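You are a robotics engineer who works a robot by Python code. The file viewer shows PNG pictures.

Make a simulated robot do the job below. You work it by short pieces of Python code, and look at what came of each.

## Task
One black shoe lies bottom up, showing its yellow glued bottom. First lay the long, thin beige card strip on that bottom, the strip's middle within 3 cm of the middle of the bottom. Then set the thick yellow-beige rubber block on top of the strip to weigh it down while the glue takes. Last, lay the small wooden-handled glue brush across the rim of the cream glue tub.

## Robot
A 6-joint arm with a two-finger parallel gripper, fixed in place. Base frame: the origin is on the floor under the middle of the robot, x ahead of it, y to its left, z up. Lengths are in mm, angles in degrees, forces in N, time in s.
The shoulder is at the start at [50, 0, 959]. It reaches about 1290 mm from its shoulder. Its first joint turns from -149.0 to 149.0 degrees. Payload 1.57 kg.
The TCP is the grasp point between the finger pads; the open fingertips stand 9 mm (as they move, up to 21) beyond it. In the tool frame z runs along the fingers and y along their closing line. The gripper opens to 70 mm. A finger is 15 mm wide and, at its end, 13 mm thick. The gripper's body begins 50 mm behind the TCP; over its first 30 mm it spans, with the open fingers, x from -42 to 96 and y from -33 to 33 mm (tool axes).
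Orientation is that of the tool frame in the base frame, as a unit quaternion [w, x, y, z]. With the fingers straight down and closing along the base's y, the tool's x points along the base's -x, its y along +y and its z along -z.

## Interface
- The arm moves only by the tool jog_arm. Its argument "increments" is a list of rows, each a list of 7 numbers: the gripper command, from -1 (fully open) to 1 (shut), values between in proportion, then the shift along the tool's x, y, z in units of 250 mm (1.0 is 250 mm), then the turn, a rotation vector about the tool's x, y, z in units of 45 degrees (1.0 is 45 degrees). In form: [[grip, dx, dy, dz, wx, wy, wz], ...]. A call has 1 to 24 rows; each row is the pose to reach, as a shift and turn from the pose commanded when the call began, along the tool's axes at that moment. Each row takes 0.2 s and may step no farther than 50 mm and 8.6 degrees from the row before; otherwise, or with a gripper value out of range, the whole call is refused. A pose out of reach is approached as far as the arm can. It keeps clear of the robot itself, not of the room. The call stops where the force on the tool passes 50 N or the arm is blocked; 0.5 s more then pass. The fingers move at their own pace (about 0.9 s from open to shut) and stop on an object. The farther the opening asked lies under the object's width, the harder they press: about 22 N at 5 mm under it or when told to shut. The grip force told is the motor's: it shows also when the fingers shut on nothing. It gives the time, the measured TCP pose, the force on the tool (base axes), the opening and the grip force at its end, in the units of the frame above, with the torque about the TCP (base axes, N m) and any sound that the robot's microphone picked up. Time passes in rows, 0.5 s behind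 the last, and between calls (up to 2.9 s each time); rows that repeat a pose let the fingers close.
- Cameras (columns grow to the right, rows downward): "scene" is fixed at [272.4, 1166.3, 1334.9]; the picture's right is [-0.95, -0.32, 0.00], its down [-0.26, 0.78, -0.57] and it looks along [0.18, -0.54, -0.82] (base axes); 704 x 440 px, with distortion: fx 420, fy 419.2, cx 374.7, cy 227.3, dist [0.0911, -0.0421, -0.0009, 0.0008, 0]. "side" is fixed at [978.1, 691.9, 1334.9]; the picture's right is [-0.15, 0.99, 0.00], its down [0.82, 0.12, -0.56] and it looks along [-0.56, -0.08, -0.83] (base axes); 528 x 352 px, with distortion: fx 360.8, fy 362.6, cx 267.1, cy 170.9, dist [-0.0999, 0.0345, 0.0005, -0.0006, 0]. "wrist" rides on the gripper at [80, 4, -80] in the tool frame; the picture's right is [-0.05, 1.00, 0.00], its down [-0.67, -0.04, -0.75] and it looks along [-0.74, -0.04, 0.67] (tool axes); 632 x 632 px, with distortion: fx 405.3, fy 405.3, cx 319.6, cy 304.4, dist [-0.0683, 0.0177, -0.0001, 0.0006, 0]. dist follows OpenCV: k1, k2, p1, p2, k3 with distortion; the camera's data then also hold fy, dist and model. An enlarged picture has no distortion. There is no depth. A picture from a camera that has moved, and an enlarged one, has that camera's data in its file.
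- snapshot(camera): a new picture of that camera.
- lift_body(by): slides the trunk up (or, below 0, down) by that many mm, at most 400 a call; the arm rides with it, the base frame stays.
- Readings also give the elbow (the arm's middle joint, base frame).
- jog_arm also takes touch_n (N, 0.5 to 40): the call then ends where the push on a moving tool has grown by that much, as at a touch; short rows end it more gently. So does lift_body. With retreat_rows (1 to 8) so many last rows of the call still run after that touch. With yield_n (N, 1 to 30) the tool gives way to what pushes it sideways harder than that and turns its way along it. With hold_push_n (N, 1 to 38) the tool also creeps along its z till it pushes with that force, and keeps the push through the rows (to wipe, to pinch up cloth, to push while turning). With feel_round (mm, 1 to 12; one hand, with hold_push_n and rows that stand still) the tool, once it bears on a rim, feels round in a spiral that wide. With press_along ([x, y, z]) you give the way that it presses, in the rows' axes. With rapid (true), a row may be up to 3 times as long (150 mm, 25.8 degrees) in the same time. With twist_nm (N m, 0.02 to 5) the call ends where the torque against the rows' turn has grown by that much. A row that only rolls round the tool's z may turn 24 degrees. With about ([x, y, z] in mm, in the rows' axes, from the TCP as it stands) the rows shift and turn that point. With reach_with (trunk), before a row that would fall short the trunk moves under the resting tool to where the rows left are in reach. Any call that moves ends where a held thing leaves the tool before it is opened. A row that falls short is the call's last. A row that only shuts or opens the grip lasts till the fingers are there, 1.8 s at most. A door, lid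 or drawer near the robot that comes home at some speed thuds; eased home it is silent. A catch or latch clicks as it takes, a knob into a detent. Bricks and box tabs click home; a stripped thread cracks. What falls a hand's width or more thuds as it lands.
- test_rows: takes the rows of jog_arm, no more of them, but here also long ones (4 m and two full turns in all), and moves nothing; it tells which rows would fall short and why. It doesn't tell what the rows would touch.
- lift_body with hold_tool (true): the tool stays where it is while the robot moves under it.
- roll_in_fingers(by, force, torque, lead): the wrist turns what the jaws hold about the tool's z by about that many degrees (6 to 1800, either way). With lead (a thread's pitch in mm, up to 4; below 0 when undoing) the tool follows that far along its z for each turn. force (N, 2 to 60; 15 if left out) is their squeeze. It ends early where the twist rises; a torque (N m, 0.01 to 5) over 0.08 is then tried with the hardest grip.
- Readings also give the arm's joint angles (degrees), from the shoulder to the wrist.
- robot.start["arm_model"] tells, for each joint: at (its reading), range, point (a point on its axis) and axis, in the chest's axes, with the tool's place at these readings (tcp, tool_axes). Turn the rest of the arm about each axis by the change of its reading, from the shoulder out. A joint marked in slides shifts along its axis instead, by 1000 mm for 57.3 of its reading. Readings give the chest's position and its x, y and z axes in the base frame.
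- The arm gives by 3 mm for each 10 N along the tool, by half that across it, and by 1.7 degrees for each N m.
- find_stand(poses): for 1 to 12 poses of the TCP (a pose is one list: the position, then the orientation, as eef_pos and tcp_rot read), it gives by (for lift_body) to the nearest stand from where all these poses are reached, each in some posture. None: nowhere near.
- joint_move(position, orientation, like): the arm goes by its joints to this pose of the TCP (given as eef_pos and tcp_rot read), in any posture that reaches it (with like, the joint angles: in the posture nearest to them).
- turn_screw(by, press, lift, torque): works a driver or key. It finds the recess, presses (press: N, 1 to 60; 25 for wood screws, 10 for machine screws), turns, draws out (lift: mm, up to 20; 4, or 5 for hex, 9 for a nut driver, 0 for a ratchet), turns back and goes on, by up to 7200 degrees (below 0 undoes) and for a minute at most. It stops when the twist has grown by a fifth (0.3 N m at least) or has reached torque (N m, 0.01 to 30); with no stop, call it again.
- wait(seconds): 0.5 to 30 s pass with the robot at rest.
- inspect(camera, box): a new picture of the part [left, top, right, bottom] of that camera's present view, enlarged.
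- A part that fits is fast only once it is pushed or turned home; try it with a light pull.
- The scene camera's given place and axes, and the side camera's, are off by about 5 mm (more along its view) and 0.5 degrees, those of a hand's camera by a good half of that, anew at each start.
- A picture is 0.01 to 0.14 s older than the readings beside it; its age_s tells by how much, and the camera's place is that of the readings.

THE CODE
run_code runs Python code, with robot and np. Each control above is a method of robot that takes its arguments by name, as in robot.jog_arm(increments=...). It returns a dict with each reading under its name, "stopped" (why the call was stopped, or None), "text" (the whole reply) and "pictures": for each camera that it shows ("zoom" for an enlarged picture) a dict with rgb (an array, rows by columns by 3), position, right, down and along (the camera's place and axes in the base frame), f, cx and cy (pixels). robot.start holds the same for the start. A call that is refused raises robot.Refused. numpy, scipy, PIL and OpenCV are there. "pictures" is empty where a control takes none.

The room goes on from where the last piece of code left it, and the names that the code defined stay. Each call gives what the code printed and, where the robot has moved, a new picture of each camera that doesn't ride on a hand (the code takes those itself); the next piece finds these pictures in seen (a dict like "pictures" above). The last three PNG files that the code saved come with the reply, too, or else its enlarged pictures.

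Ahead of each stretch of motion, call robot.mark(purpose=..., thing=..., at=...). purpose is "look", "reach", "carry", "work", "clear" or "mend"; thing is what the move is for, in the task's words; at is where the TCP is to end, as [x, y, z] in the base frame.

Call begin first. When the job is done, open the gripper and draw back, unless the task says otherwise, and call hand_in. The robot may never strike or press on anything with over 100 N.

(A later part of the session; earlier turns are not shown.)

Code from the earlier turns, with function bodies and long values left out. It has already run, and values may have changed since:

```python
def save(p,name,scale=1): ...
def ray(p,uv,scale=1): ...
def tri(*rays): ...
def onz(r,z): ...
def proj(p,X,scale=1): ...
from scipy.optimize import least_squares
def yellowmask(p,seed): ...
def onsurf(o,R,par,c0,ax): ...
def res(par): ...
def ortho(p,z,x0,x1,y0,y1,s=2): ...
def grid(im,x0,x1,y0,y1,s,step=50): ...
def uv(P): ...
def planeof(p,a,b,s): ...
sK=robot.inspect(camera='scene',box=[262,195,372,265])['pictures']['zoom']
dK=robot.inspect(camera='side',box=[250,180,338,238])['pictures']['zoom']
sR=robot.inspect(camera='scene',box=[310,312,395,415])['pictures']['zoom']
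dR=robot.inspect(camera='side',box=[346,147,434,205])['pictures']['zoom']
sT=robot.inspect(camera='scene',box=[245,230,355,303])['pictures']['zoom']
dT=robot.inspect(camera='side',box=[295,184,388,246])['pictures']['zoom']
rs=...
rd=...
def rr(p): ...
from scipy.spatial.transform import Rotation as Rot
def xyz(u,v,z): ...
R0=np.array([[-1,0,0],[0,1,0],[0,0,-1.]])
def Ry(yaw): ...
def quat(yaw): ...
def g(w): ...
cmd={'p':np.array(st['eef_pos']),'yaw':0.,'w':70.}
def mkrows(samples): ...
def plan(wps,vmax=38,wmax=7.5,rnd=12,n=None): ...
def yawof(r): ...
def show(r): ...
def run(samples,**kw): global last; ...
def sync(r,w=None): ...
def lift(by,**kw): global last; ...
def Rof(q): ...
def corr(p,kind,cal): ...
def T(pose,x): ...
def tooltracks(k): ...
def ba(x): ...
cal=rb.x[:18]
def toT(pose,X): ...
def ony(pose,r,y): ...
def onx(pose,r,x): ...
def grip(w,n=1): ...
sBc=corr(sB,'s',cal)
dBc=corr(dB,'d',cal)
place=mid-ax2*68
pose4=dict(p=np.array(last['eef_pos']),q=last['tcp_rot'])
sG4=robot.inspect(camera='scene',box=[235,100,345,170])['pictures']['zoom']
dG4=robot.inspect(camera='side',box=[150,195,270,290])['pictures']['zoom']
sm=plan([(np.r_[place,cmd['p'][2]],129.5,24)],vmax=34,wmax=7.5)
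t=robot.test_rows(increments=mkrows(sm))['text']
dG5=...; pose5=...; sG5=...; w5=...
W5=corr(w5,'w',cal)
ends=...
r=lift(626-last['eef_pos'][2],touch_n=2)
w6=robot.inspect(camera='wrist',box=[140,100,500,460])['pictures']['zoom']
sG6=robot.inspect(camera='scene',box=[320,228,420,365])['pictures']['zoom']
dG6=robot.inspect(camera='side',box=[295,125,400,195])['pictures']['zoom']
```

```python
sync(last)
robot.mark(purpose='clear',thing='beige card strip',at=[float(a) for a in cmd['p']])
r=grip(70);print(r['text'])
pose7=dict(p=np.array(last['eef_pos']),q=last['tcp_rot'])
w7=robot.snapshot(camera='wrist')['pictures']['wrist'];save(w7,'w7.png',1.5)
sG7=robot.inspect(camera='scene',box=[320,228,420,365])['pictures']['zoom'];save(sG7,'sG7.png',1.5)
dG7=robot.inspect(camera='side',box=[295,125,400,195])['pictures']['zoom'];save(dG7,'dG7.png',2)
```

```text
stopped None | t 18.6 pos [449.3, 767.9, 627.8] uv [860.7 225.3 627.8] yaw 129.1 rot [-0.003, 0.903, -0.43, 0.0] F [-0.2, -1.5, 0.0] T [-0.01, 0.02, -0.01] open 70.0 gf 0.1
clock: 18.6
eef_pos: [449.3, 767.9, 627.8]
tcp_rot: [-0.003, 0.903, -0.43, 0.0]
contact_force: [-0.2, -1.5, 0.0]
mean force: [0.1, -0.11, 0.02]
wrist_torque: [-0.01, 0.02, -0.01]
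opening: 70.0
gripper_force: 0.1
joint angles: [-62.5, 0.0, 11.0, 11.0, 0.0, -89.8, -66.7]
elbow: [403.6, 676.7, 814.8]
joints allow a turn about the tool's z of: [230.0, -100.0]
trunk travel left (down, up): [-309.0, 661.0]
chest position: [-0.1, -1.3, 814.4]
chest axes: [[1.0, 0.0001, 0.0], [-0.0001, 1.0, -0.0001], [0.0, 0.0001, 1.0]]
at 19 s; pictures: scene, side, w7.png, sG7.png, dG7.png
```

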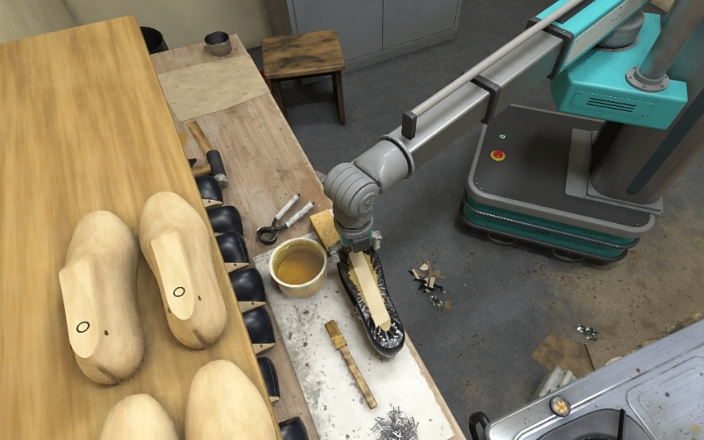

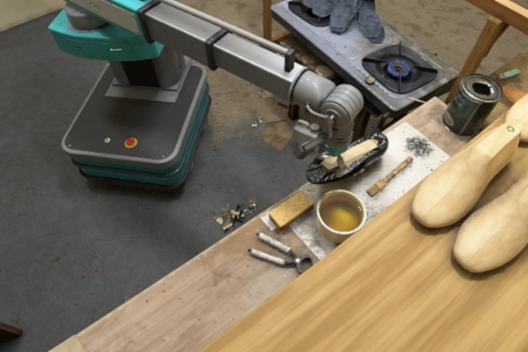

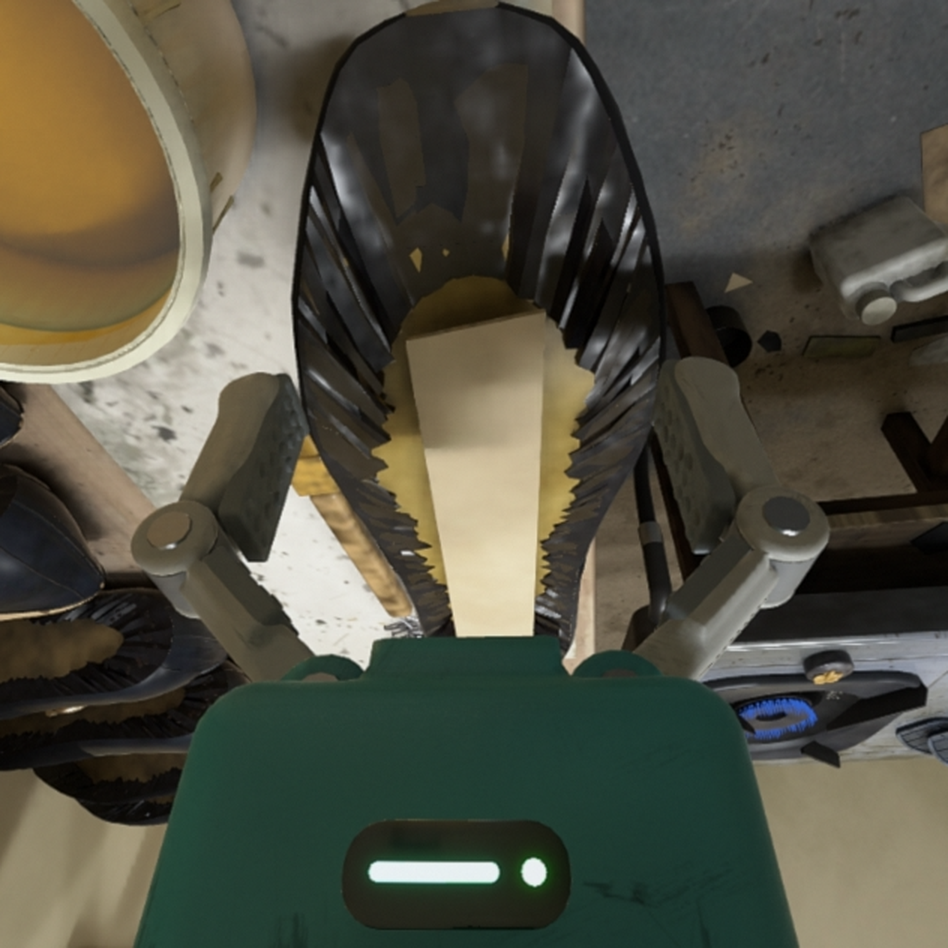

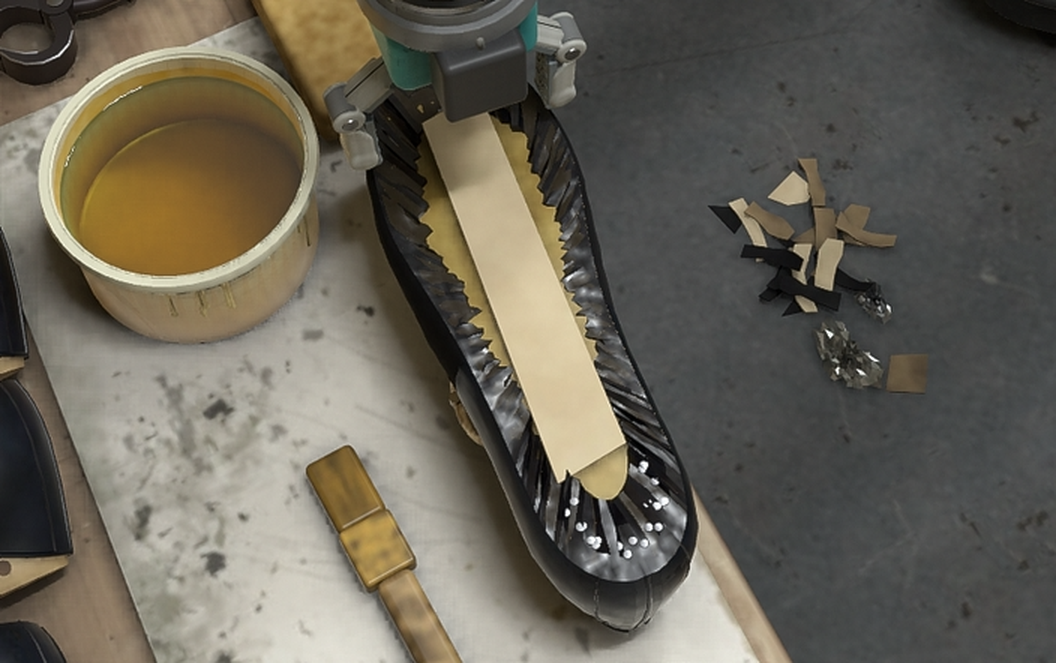

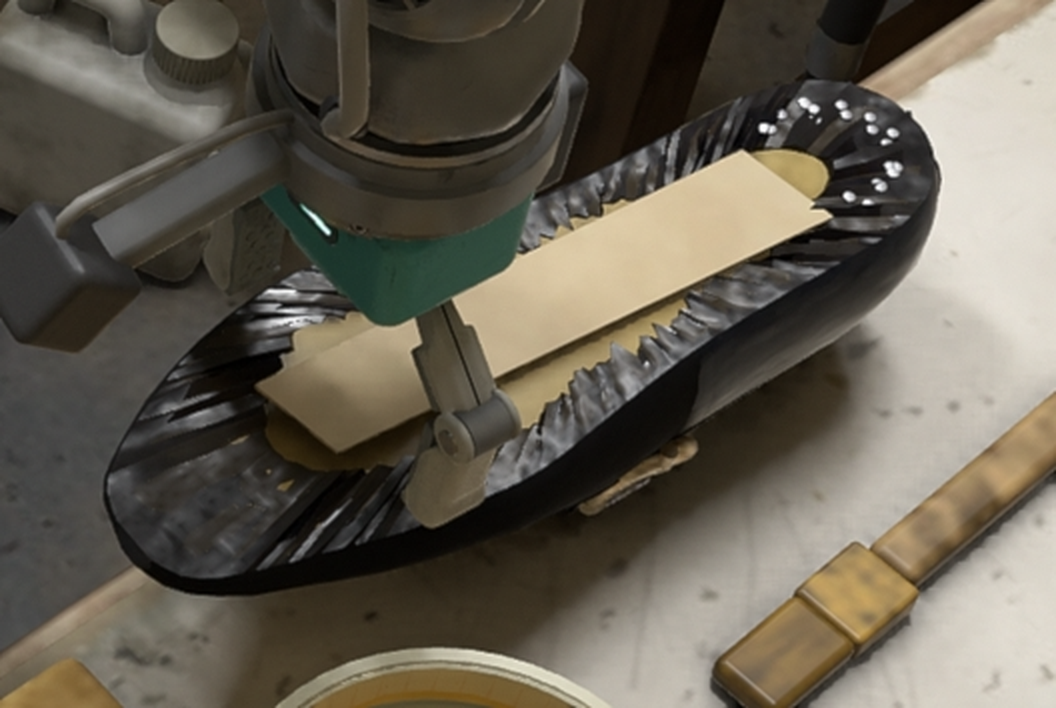

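```python
S7=corr(sG7,'s',cal);D7=corr(dG7,'d',cal);W7=corr(w7,'w',cal)
SC=[tri(ray(S7,(423,123),1.5),ray(D7,(336,452),2),ray(W7,(405,341),1.5)),tri(ray(D7,(255,386),2),ray(W7,(546,313),1.5)),tri(ray(S7,(626,442),1.5),ray(D7,(743,150),2)),tri(ray(S7,(558,483),1.5),ray(D7,(832,216),2))]
for X,e in SC: print(X,e)
SC=np.array([s[0] for s in SC]);smid=SC.mean(0);print('strip mid',smid)
SK=corr(sK,'s',cal);DK=corr(dK,'d',cal)
for nm,a,b in [('near-low',(632,136),(226,404)),('far-low',(457,202),(372,562)),('far-high',(626,535),(764,283)),('far-high bottom',(632,586),(757,345))]:
    X,e=tri(ray(SK,a,1.5),ray(DK,b,2));print('block',nm,X,uv(X),e)
B=np.array([onz(ray(DK,q,2),546) for q in [(220,403),(372,570),(770,283),(622,130)]]);bc=B.mean(0);d=(B[2]+B[3]-B[0]-B[1]);byaw=np.degrees(np.arctan2(d[1],d[0]));print(uv(B),uv(bc),byaw)
for q in [(404,12),(500,2),(355,38),(560,20)]: print('toe',uv(onz(ray(W7,q,1.5),594)))
robot.mark(purpose='reach',thing='rubber block',at=[float(bc[0]),float(bc[1]),545.])
tg=np.r_[bc[:2],cmd['p'][2]]+xyz(0,-2,0)
sm=plan([(tg,byaw,70)],vmax=32)
t=robot.test_rows(increments=mkrows(sm))['text'];print(len(sm),t)
if t.startswith('every'):
    r=run(sm)
    pose8=dict(p=np.array(last['eef_pos']),q=last['tcp_rot'])
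    w8=robot.snapshot(camera='wrist')['pictures']['wrist'];save(w8,'w8.png',2)
```

```text
[466.5 769.5 611. ] [1.2 0.6 1.7]
[451.6 747.7 614.3] [0.3 0.3]
[346.5 872.2 601.2] [0.2 0.2]
[365.7 895.1 600.8] [0.1 0.1]
strip mid [407.6 821.1 606.8]
block near-low [569.4 635.5 545.4] [852.   46.7 545.4] [0.5 0.5]
block far-low [601.7 669.4 548. ] [898.8  47.9 548. ] [0.6 0.6]
block far-high [526.8 743.5 546.6] [898.3 153.3 546.6] [0.4 0.4]
block far-high bottom [528.1 744.1 522.9] [899.6 152.8 522.9] [0.3 0.3]
[[851.8  45.7 546. ]
 [900.1  47.5 546. ]
 [898.4 154.5 546. ]
 [851.2 153.8 546. ]] [875.4 100.4 546. ] 135.60667074149976
toe [865.5 164.  594. ]
toe [850.5 165.  594. ]
toe [874.  166.2 594. ]
toe [841.6 168.7 594. ]
7 every row is in reach
stopped None | t 20.5 pos [548.5, 685.5, 628.3] uv [872.6  96.9 628.3] yaw 136.1 rot [-0.002, 0.927, -0.374, 0.0] F [-0.6, 0.0, -0.1] T [0.01, 0.02, -0.02] open 70.0 gf 0.0
at 21 s; pictures: scene, side, w8.png
```

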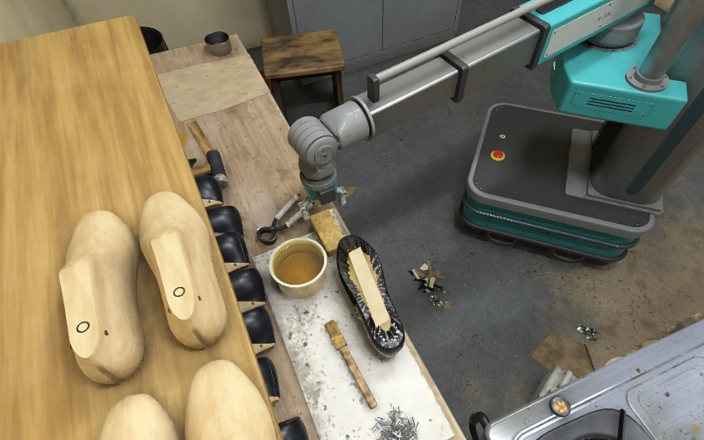

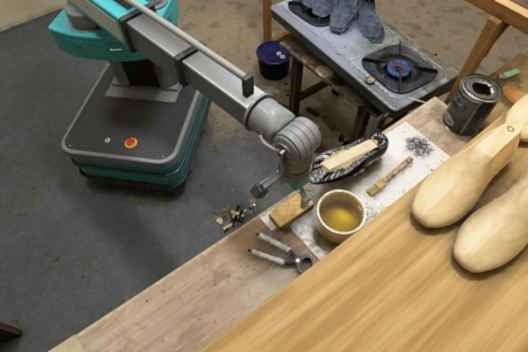

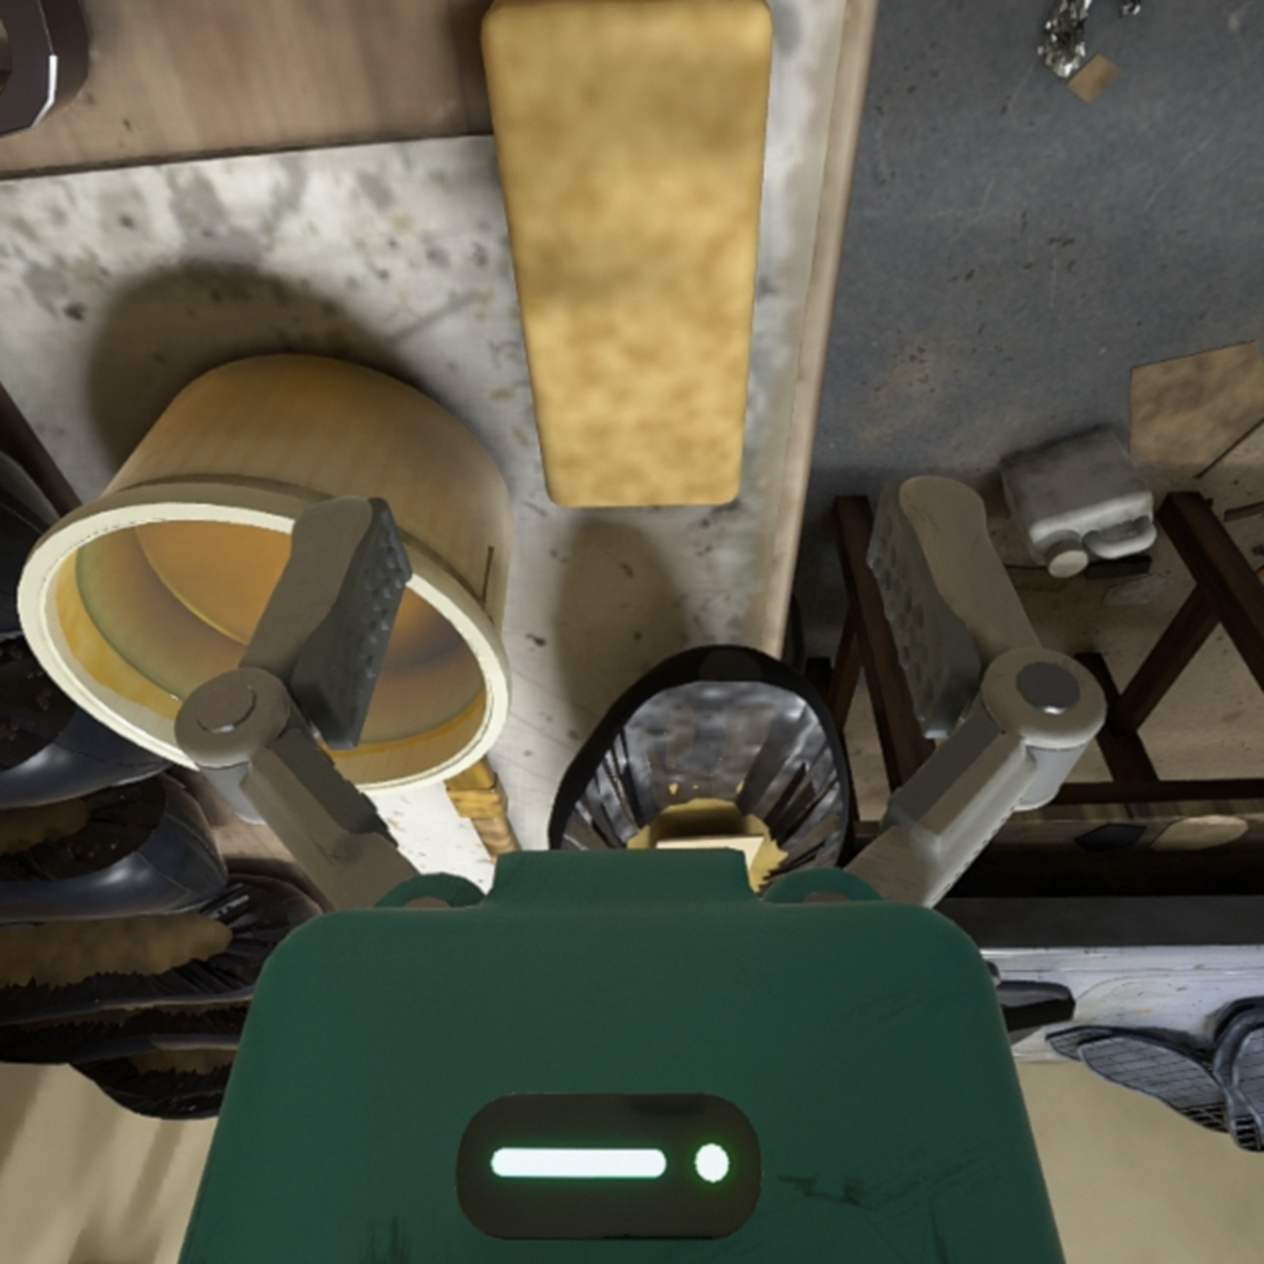

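```python
W8=corr(w8,'w',cal)
for q,z in [((482,40),545),((547,490),545),((772,30),545),((740,490),545),((640,506),547),((630,25),547)]: print(q,uv(onz(ray(W8,q,2),z)))
print('toe',uv(tri(ray(W8,(735,646),2),ray(W7,(452,10),1.5))[0]))
robot.mark(purpose='reach',thing='rubber block',at=[float(cmd['p'][0]),float(cmd['p'][1]),546.])
r=lift(546-last['eef_pos'][2])
pose9=dict(p=np.array(last['eef_pos']),q=last['tcp_rot'])
w9=robot.snapshot(camera='wrist')['pictures']['wrist'];save(w9,'w9.png',1.5)
```

```text
(482, 40) [901.8  50.1 545. ]
(547, 490) [902.  149.3 545. ]
(772, 30) [852.7  50.3 545. ]
(740, 490) [852.7 150.6 545. ]
(640, 506) [878.3 153.6 547. ]
(630, 25) [876.5  48.5 547. ]
toe [857.3 166.4 583.9]
stopped None | t 22.0 pos [548.0, 688.3, 545.7] uv [874.2  99.2 545.7] yaw 136.0 rot [-0.002, 0.927, -0.375, 0.0] F [-0.7, 0.4, -0.6] T [0.01, -0.02, -0.05] open 70.0 gf 0.2
at 22 s; pictures: scene, side, w9.png
```

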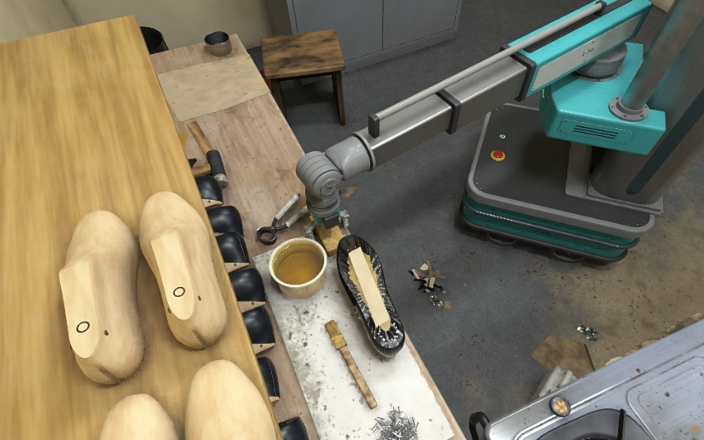

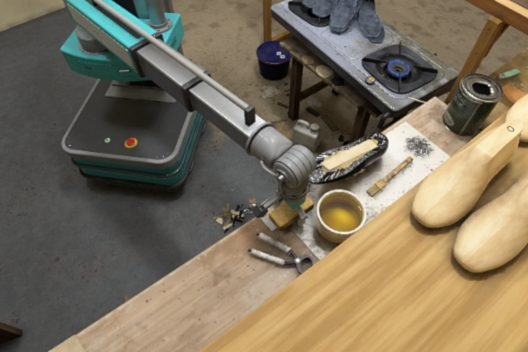

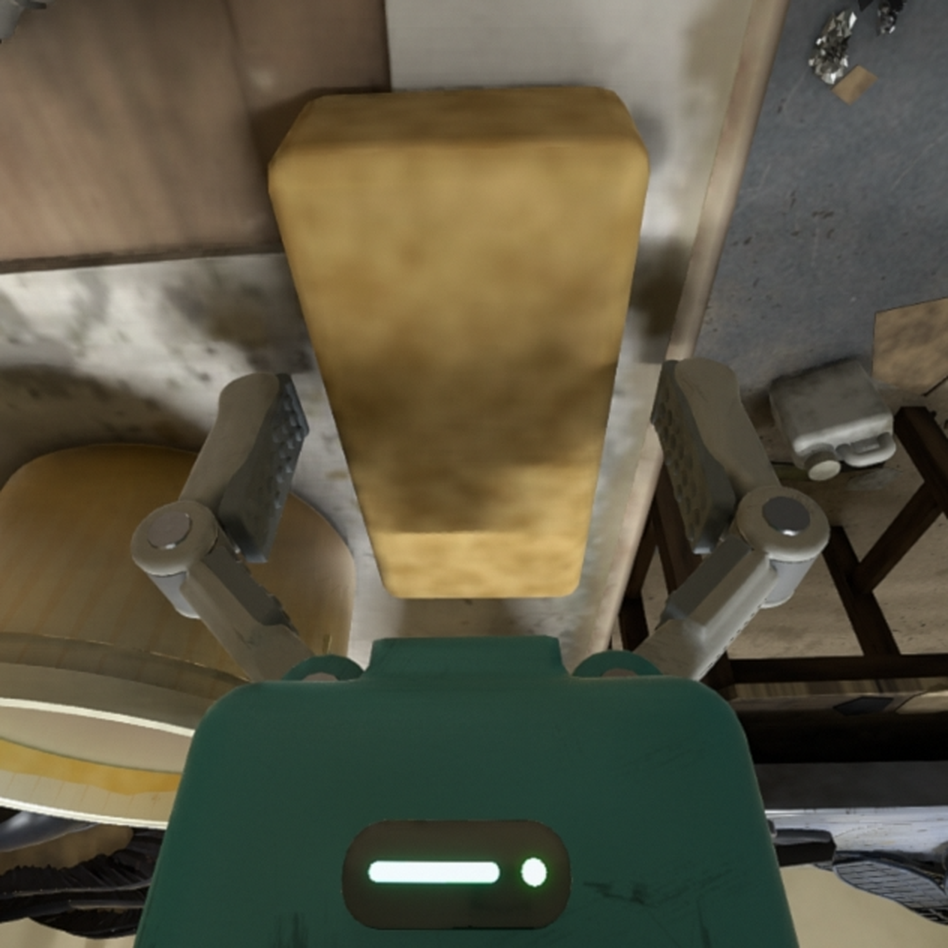

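```python
r=grip(41)
poseK=dict(p=np.array(last['eef_pos']),q=last['tcp_rot'])
print(r['text'])
if 43<r['opening']<53 and r['gripper_force']>10:
    robot.mark(purpose='carry',thing='rubber block',at=[float(smid[0]),float(smid[1]),632.])
    r=lift(658-r['eef_pos'][2])
w10=robot.snapshot(camera='wrist')['pictures']['wrist'];save(w10,'w10.png',1.5)
sG10=robot.inspect(camera='scene',box=[320,228,420,365])['pictures']['zoom'];save(sG10,'sG10.png',2)
dG10=robot.inspect(camera='side',box=[295,125,400,195])['pictures']['zoom'];save(dG10,'dG10.png',2)
```

```text
stopped None | t 23.0 pos [548.1, 688.4, 546.1] uv [874.3  99.2 546.1] yaw 136.0 rot [-0.002, 0.927, -0.375, 0.0] F [0.2, 1.3, 1.4] T [-0.01, 0.01, -0.06] open 50.7 gf 19.0
clock: 23.0
eef_pos: [548.1, 688.4, 546.1]
tcp_rot: [-0.002, 0.927, -0.375, 0.0]
contact_force: [0.2, 1.3, 1.4]
mean force: [0.24, 0.2, 0.54]
wrist_torque: [-0.01, 0.01, -0.06]
opening: 50.7
gripper_force: 19.0
joint angles: [-54.0, 0.0, 10.6, 10.6, 0.0, -89.9, -81.9]
elbow: [490.6, 606.7, 732.5]
joints allow a turn about the tool's z of: [250.0, -90.0]
trunk travel left (down, up): [-227.0, 743.0]
chest position: [1.0, 0.4, 732.3]
chest axes: [[1.0, 0.0, 0.0], [0.0, 1.0, 0.0], [0.0, 0.0, 1.0]]
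stopped None | t 24.8 pos [549.6, 687.5, 657.0] uv [874.8  97.5 657. ] yaw 136.0 rot [-0.002, 0.927, -0.375, 0.0] F [-0.4, 0.0, -1.2] T [0.02, 0.01, -0.06] open 50.7 gf 19.4
at 25 s; pictures: scene, side, w10.png, sG10.png, dG10.png
```

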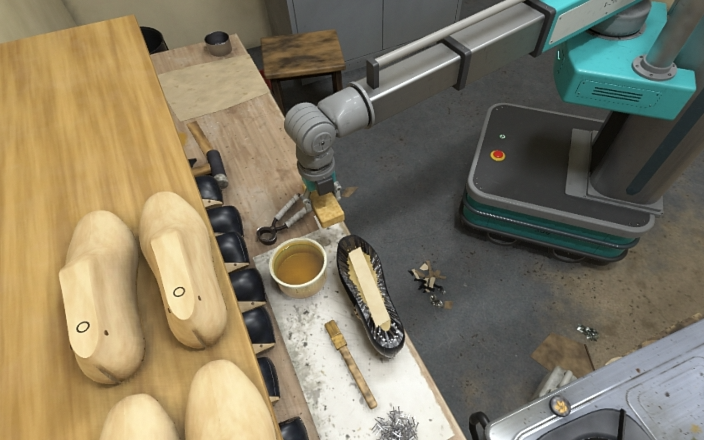

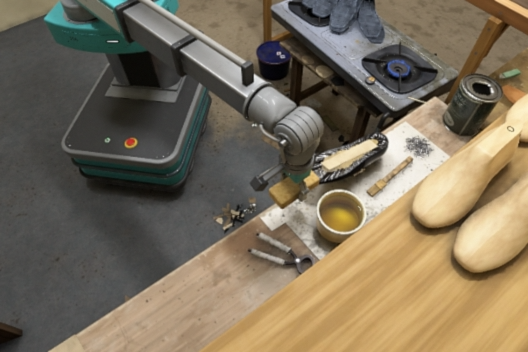

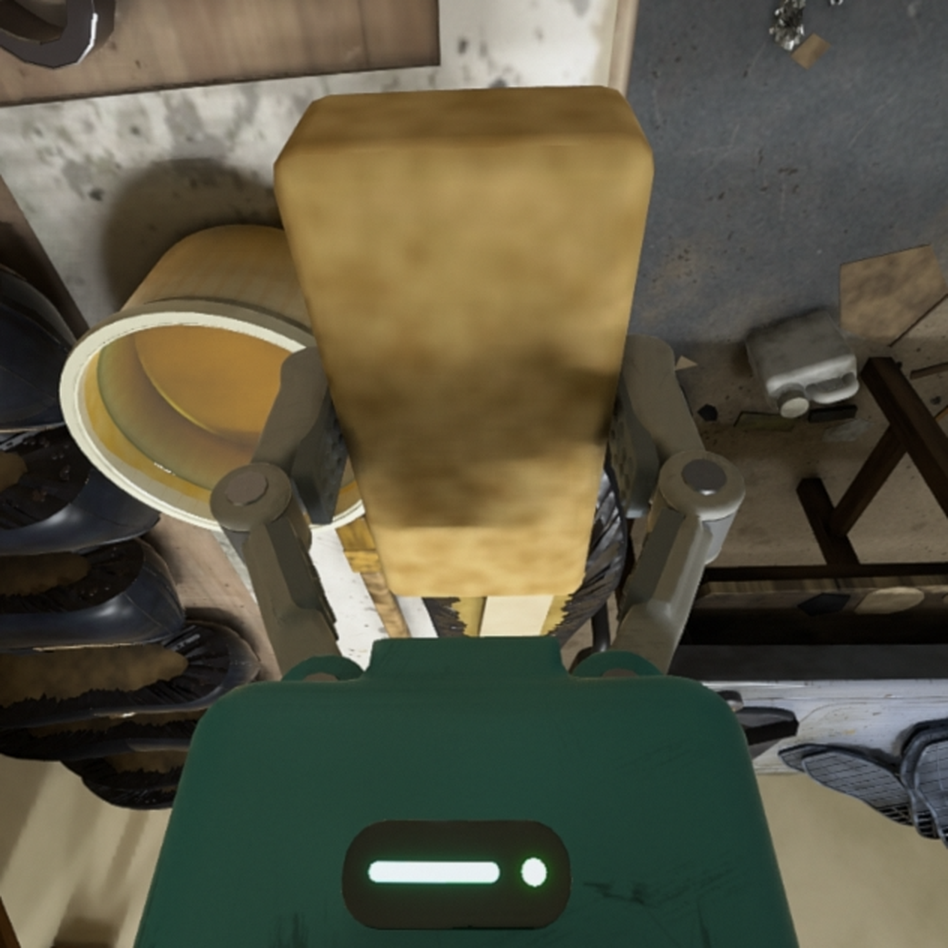

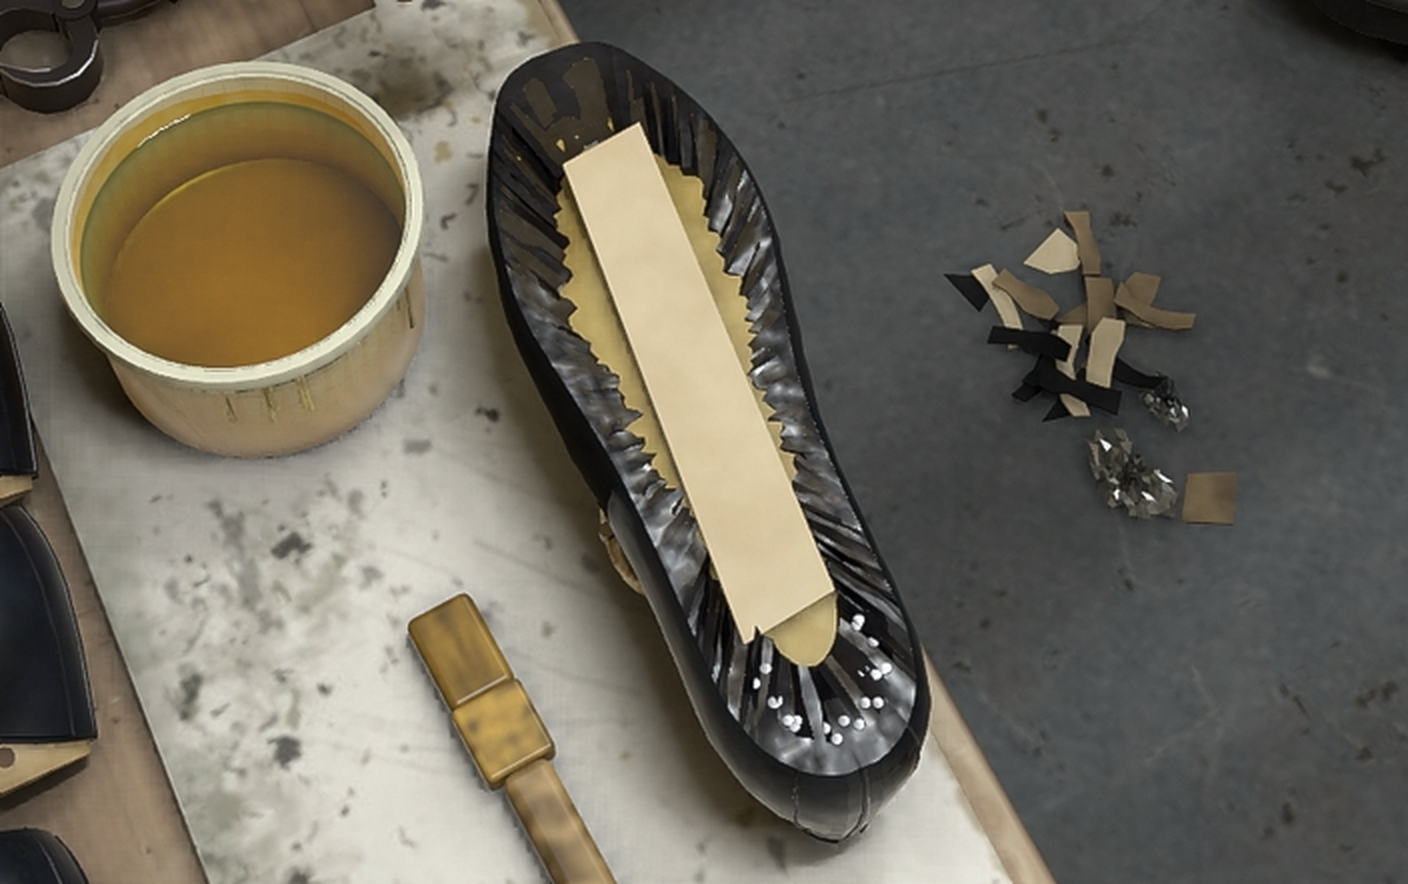

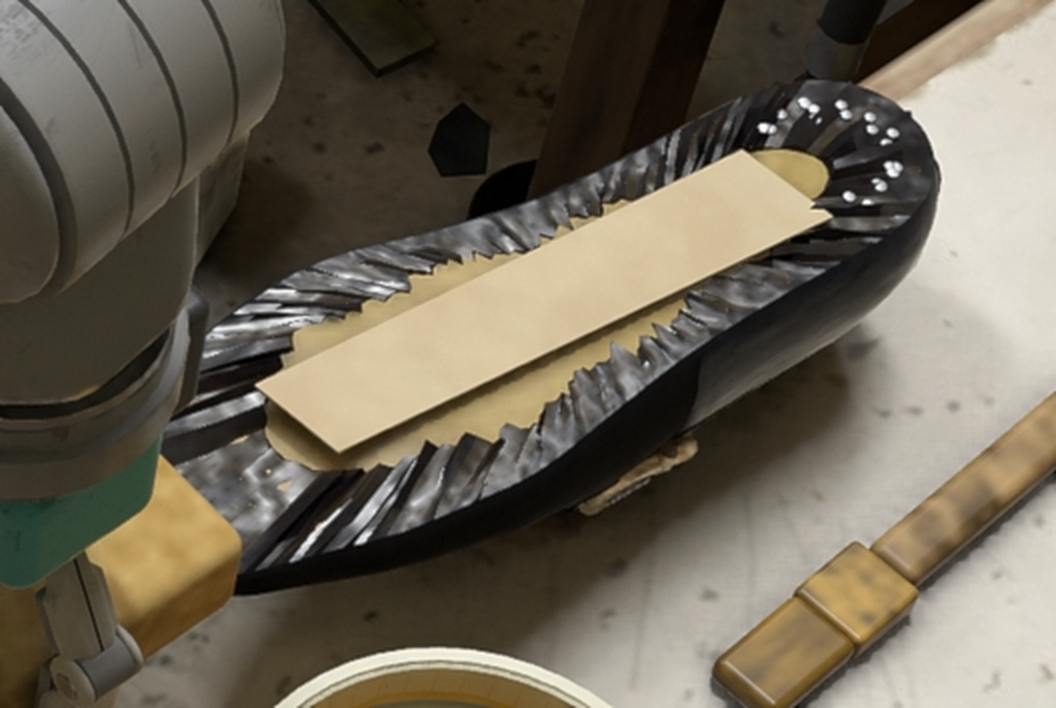

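```python
S10=corr(sG10,'s',cal);D10=corr(dG10,'d',cal)
SC=[tri(ray(S10,a,2),ray(D10,b,2)) for a,b in [((564,164),(336,452)),((638,122),(255,386)),((835,589),(743,150)),((744,644),(832,216))]]
for X,e in SC: print(X,e)
SC=np.array([s[0] for s in SC]);smid=SC.mean(0);d=(SC[2]+SC[3]-SC[0]-SC[1])/2
syaw=np.degrees(np.arctan2(d[1],d[0]));slope=np.degrees(np.arcsin(d[2]/np.linalg.norm(d)));sax=d/np.linalg.norm(d)
print(smid,syaw,slope,np.linalg.norm(d))
W10=corr(w10,'w',cal);pose10=dict(p=np.array(last['eef_pos']),q=last['tcp_rot'])
def onzt(pose,r,z):
    o=toT(pose,r[0]);d=Rof(pose['q']).T@r[1];return o+d*(z-o[2])/d[2]
for q,z in [((273,180),1),((388,585),1),((654,170),1),((583,585),1),((485,597),-1),((465,88),24)]: print(q,onzt(pose10,ray(W10,q,1.5),z))
```

```text
[465.5 769.  610.3] [0.1 0.1]
[448.7 748.  611. ] [0.1 0.1]
[346.5 872.1 601.2] [0.3 0.3]
[365.7 895.1 600.9] [0.1 0.1]
[406.6 821.1 605.8] 128.92392955296575 -3.4025625991245807 161.05043860797787
(273, 180) [ 49.1 -26.7   1. ]
(388, 585) [-55.2 -28.2   1. ]
(654, 170) [47.9 23.5  1. ]
(583, 585) [-57.4  22.1   1. ]
(485, 597) [-58.8  -3.3  -1. ]
(465, 88) [52.2 -1.4 24. ]
at 25 s; pictures: none, as the robot has not moved
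```

```python
from scipy.spatial.transform import Slerp
def Ryp(yaw,pitch): return Rot.from_euler('ZY',[yaw,pitch],degrees=True).as_matrix()@R0
cmd['R']=Ry(cmd['yaw'])
def rows2(sm):
    R=cmd['R']
    return [[g(w),*map(float,R.T@(p-cmd['p'])/250),*map(float,np.degrees(Rot.from_matrix(R.T@Rn).as_rotvec())/45)] for p,Rn,w in sm]
def plan2(wps,Rn,vmax=32,rnd=15,n=None):
    sm=plan([(p,cmd['yaw'],w) for p,w in wps],vmax=vmax,rnd=rnd,n=n)
    P=np.array([cmd['p']]+[s[0] for s in sm]);f=np.cumsum(np.linalg.norm(np.diff(P,axis=0),axis=1));f/=f[-1]
    sl=Slerp([0,1],Rot.from_matrix([cmd['R'],Rn]))
    return [(s[0],sl(min(1,ff)).as_matrix(),s[2]) for s,ff in zip(sm,f)]
def run2(sm,**kw):
    global last
    rows=rows2(sm);t=robot.test_rows(increments=rows)['text']
    if not t.startswith('every'): print('NOT RUN',t);return None
    r=robot.jog_arm(increments=rows,**kw);last=r;p,R,w=sm[-1]
    if r['stopped'] or 'out of reach' in r['text']:
        print(r['text']);cmd.update(p=np.array(r['eef_pos']),R=Rof(r['tcp_rot']),w=w,yaw=yawof(r))
    else: cmd.update(p=np.array(p),R=R,w=w,yaw=yawof(r))
    show(r);return r
Rb=Ryp(syaw,3.2);print(np.round(-Rb[:,0],3).tolist(),np.round(sax,3).tolist())
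tcpB=smid+4*sax-Rb@np.array([-2.5,-1,25.5]);print(tcpB,cmd['p'])
cmd['p']=np.array([549.0,688.3,657.0])
robot.mark(purpose='carry',thing='rubber block',at=[float(a) for a in tcpB])
r=run2(plan2([(np.r_[tcpB[:2],cmd['p'][2]+.3],41)],Rb))
pose11=dict(p=np.array(last['eef_pos']),q=last['tcp_rot'])
print('block bottom centre',T(pose11,[-2.5,-1,25.5]),'target',smid+4*sax)
w11=robot.snapshot(camera='wrist')['pictures']['wrist'];save(w11,'w11.png',1.5)
sG11=robot.inspect(camera='scene',box=[320,228,420,365])['pictures']['zoom'];save(sG11,'sG11.png',1.5)
```

```text
[-0.627, 0.777, -0.056] [-0.627, 0.777, -0.059]
[404.  822.7 631.2] [549.4 688.6 657. ]
stopped None | t 26.9 pos [403.5, 821.1, 659.4] uv [865.9 295.3 659.4] yaw 129.3 rot [0.011, 0.904, -0.428, 0.025] F [0.3, 0.3, -1.8] T [-0.02, -0.03, 0.02] open 50.7 gf 19.2
block bottom centre [403.6 822.6 633.8] target [404.1 824.2 605.6]
at 27 s; pictures: scene, side, w11.png, sG11.png
```

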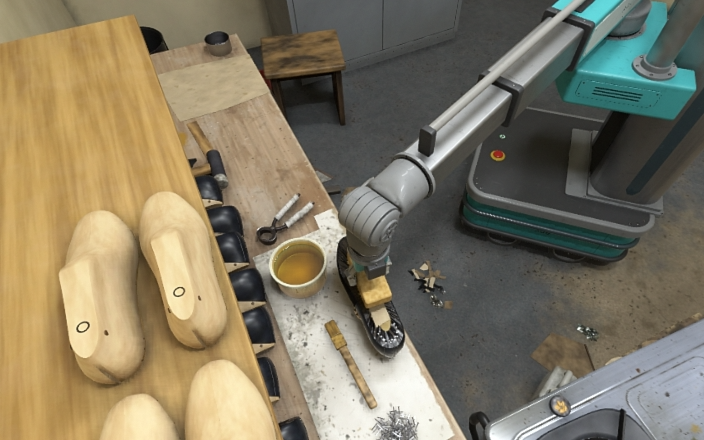

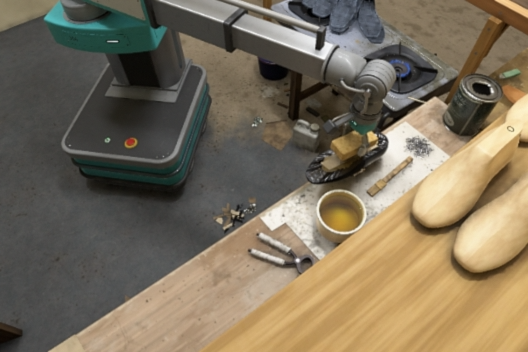

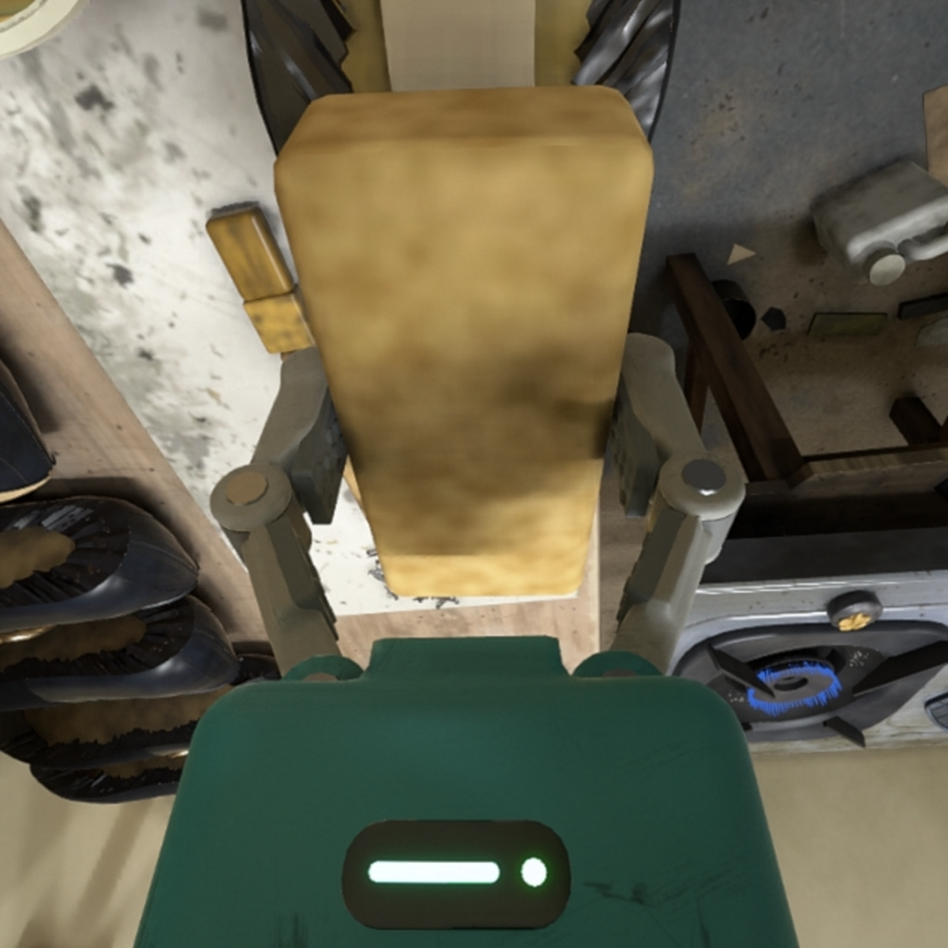

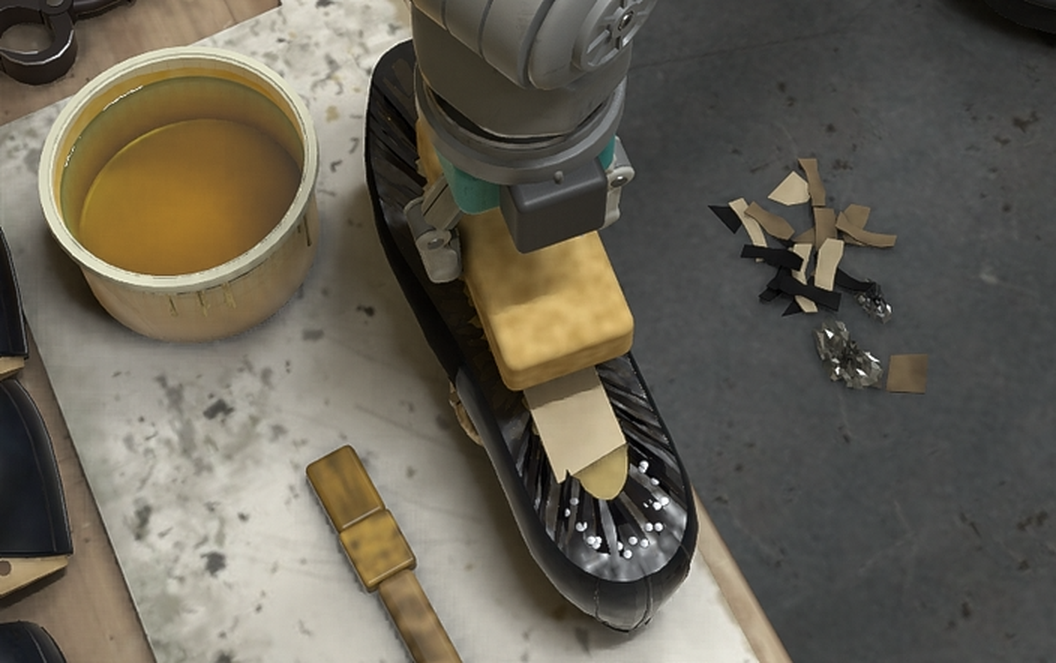

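```python
r=lift(-30,touch_n=2.5);print(r['text'])
w12=robot.snapshot(camera='wrist')['pictures']['wrist'];save(w12,'w12.png',1.5)
sG12=robot.inspect(camera='scene',box=[320,228,420,365])['pictures']['zoom'];save(sG12,'sG12.png',1.5)
dG12=robot.inspect(camera='side',box=[295,120,400,190])['pictures']['zoom'];save(dG12,'dG12.png',2)
```

```text
stopped the force on the tool changed by as much as was asked; the commanded pose is now the measured one | t 29.5 pos [403.3, 821.1, 630.3] uv [865.8 295.4 630.3] yaw 129.3 rot [0.011, 0.904, -0.428, 0.025] F [0.4, -0.4, -0.9] T [-0.03, 0.01, 0.0] open 50.7 gf 19.2
clock: 29.5
eef_pos: [403.3, 821.1, 630.3]
tcp_rot: [0.011, 0.904, -0.428, 0.025]
contact_force: [0.4, -0.4, -0.9]
wrist_torque: [-0.03, 0.01, 0.0]
opening: 50.7
gripper_force: 19.2
joint angles: [-67.3, 0.0, 12.0, 12.0, -2.7, -91.4, -62.1]
elbow: [358.6, 738.7, 817.3]
trunk travel left (down, up): [-311.0, 659.0]
chest position: [0.5, 0.2, 816.4]
chest axes: [[1.0, 0.0, -0.0001], [0.0, 1.0, -0.0002], [0.0001, 0.0002, 1.0]]
stopped: the force on the tool changed by as much as was asked; the commanded pose is now the measured one
at 29 s; pictures: scene, side, w12.png, sG12.png, dG12.png
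```

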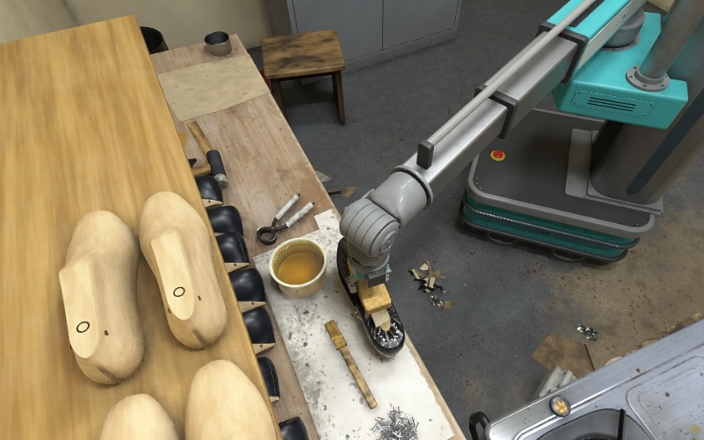

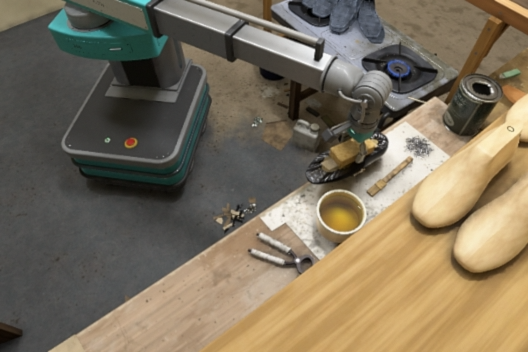

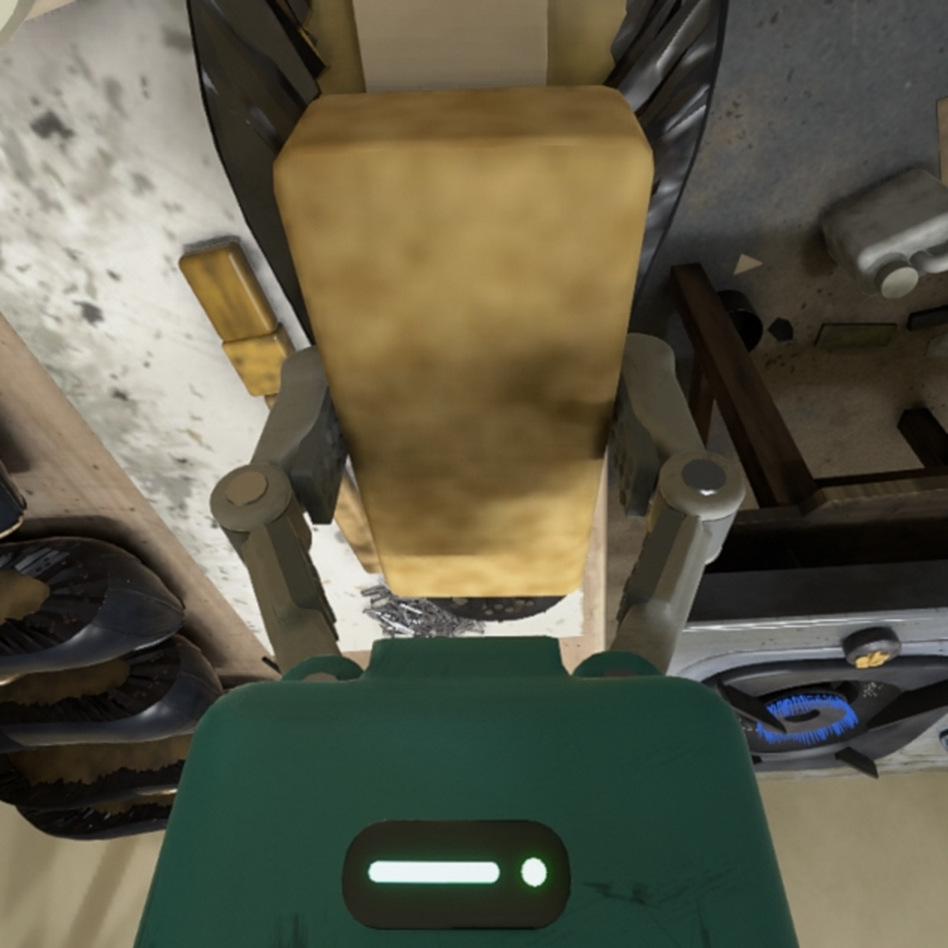

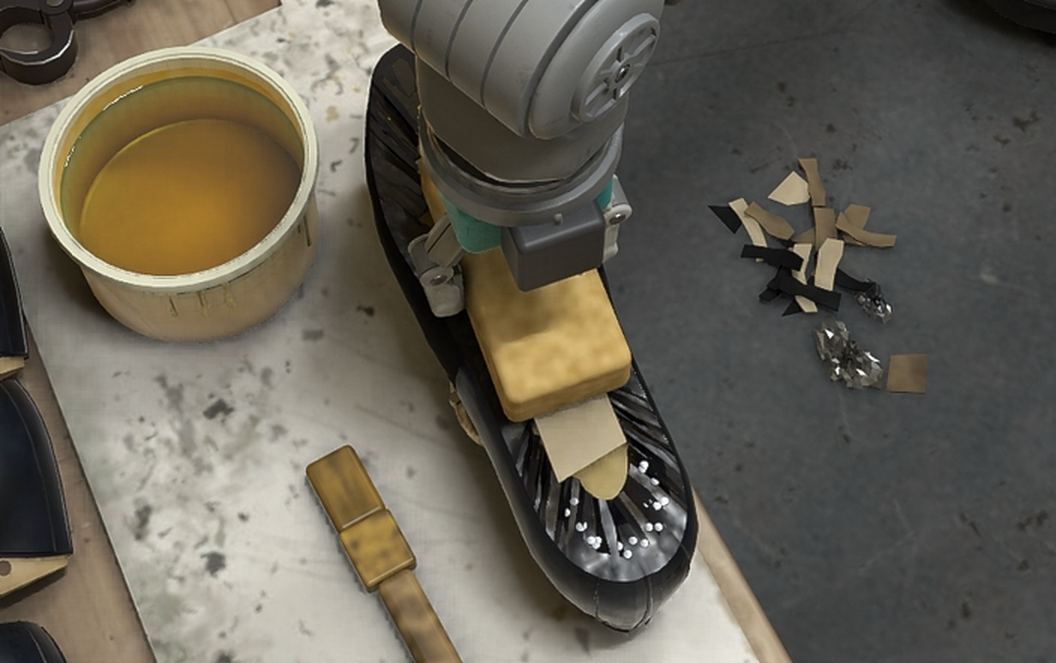

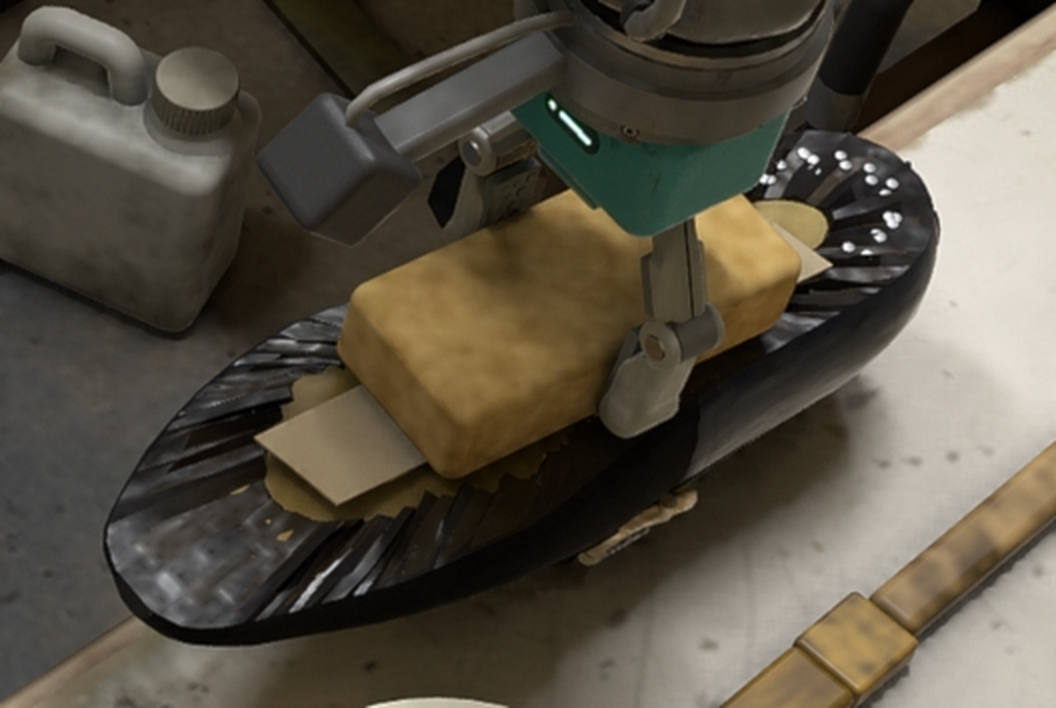

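```python
cmd.update(p=np.array(last['eef_pos']),R=Rof(last['tcp_rot']),yaw=yawof(last))
robot.mark(purpose='clear',thing='rubber block',at=[403.,821.,665.])
r=robot.jog_arm(increments=[[-1,0,0,0,0,0,0]]);show(r);cmd['w']=70
if r['opening']>66: r=lift(35)
w13=robot.snapshot(camera='wrist')['pictures']['wrist'];save(w13,'w13.png',1.5)
sG13=robot.inspect(camera='scene',box=[320,228,420,365])['pictures']['zoom'];save(sG13,'sG13.png',1.5)
dG13=robot.inspect(camera='side',box=[295,120,400,190])['pictures']['zoom'];save(dG13,'dG13.png',2)
SR=corr(sR,'s',cal);DR=corr(dR,'d',cal);BR={}
for nm,a,b in [('ferrule a',(604,182),(340,447)),('ferrule b',(518,226),(416,507)),('ferrule c',(568,322),(482,447)),('ferrule d',(654,273),(412,388)),('tip',(497,86),(277,560)),('end',(888,812),(781,135))]:
    X,e=tri(ray(SR,a,2),ray(DR,b,2));BR[nm]=X;print('brush',nm,X,uv(X),e)
W12=corr(w12,'w',cal);W11=corr(w11,'w',cal)
print('wrist: ferrule b',uv(onz(ray(W12,(222,343),1.5),531)),uv(onz(ray(W11,(243,303),1.5),531)),'tip',uv(onz(ray(W12,(207,256),1.5),529)))
ST=corr(sT,'s',cal);DT=corr(dT,'d',cal)
def rr(p): return np.r_[[np.linalg.norm(onz(ray(ST,q),p[2])[:2]-p[:2])-p[3] for q in rs],[np.linalg.norm(onz(ray(DT,q),p[2])[:2]-p[:2])-p[3] for q in rd]]
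rim=least_squares(rr,[555,810,590,58]).x;print('rim',rim,uv(rim[:3]))
```

```text
stopped None | t 30.2 pos [403.3, 821.1, 630.4] uv [865.8 295.4 630.4] yaw 129.3 rot [0.011, 0.904, -0.428, 0.025] F [0.7, 0.1, -0.4] T [-0.02, -0.02, -0.03] open 69.6 gf 0.0
stopped None | t 31.1 pos [403.5, 821.8, 666.1] uv [866.4 295.8 666.1] yaw 129.3 rot [0.011, 0.904, -0.428, 0.025] F [1.2, -0.9, 0.5] T [0.01, 0.0, -0.03] open 69.6 gf 0.0
brush ferrule a [437.1 901.  530.1] [946.2 328.  530.1] [0.2 0.2]
brush ferrule b [451.6 917.1 531.3] [967.8 329.1 531.3] [0.4 0.4]
brush ferrule c [433.  933.2 530.3] [966.1 353.7 530.3] [0.1 0.1]
brush ferrule d [419.  917.5 530.8] [945.1 352.5 530.8] [0.4 0.4]
brush tip [468.8 886.7 529. ] [958.5 295.5 529. ] [0. 0.]
brush end [ 333.8 1007.9  530.9] [948.7 476.6 530.9] [0.2 0.2]
wrist: ferrule b [967.6 327.1 531. ] [969. 328. 531.] tip [958.9 295.4 529. ]
rim [561.8 806.1 588.1  57.9] [967.3 172.7 588.1]
at 31 s; pictures: scene, side, w13.png, sG13.png, dG13.png
```

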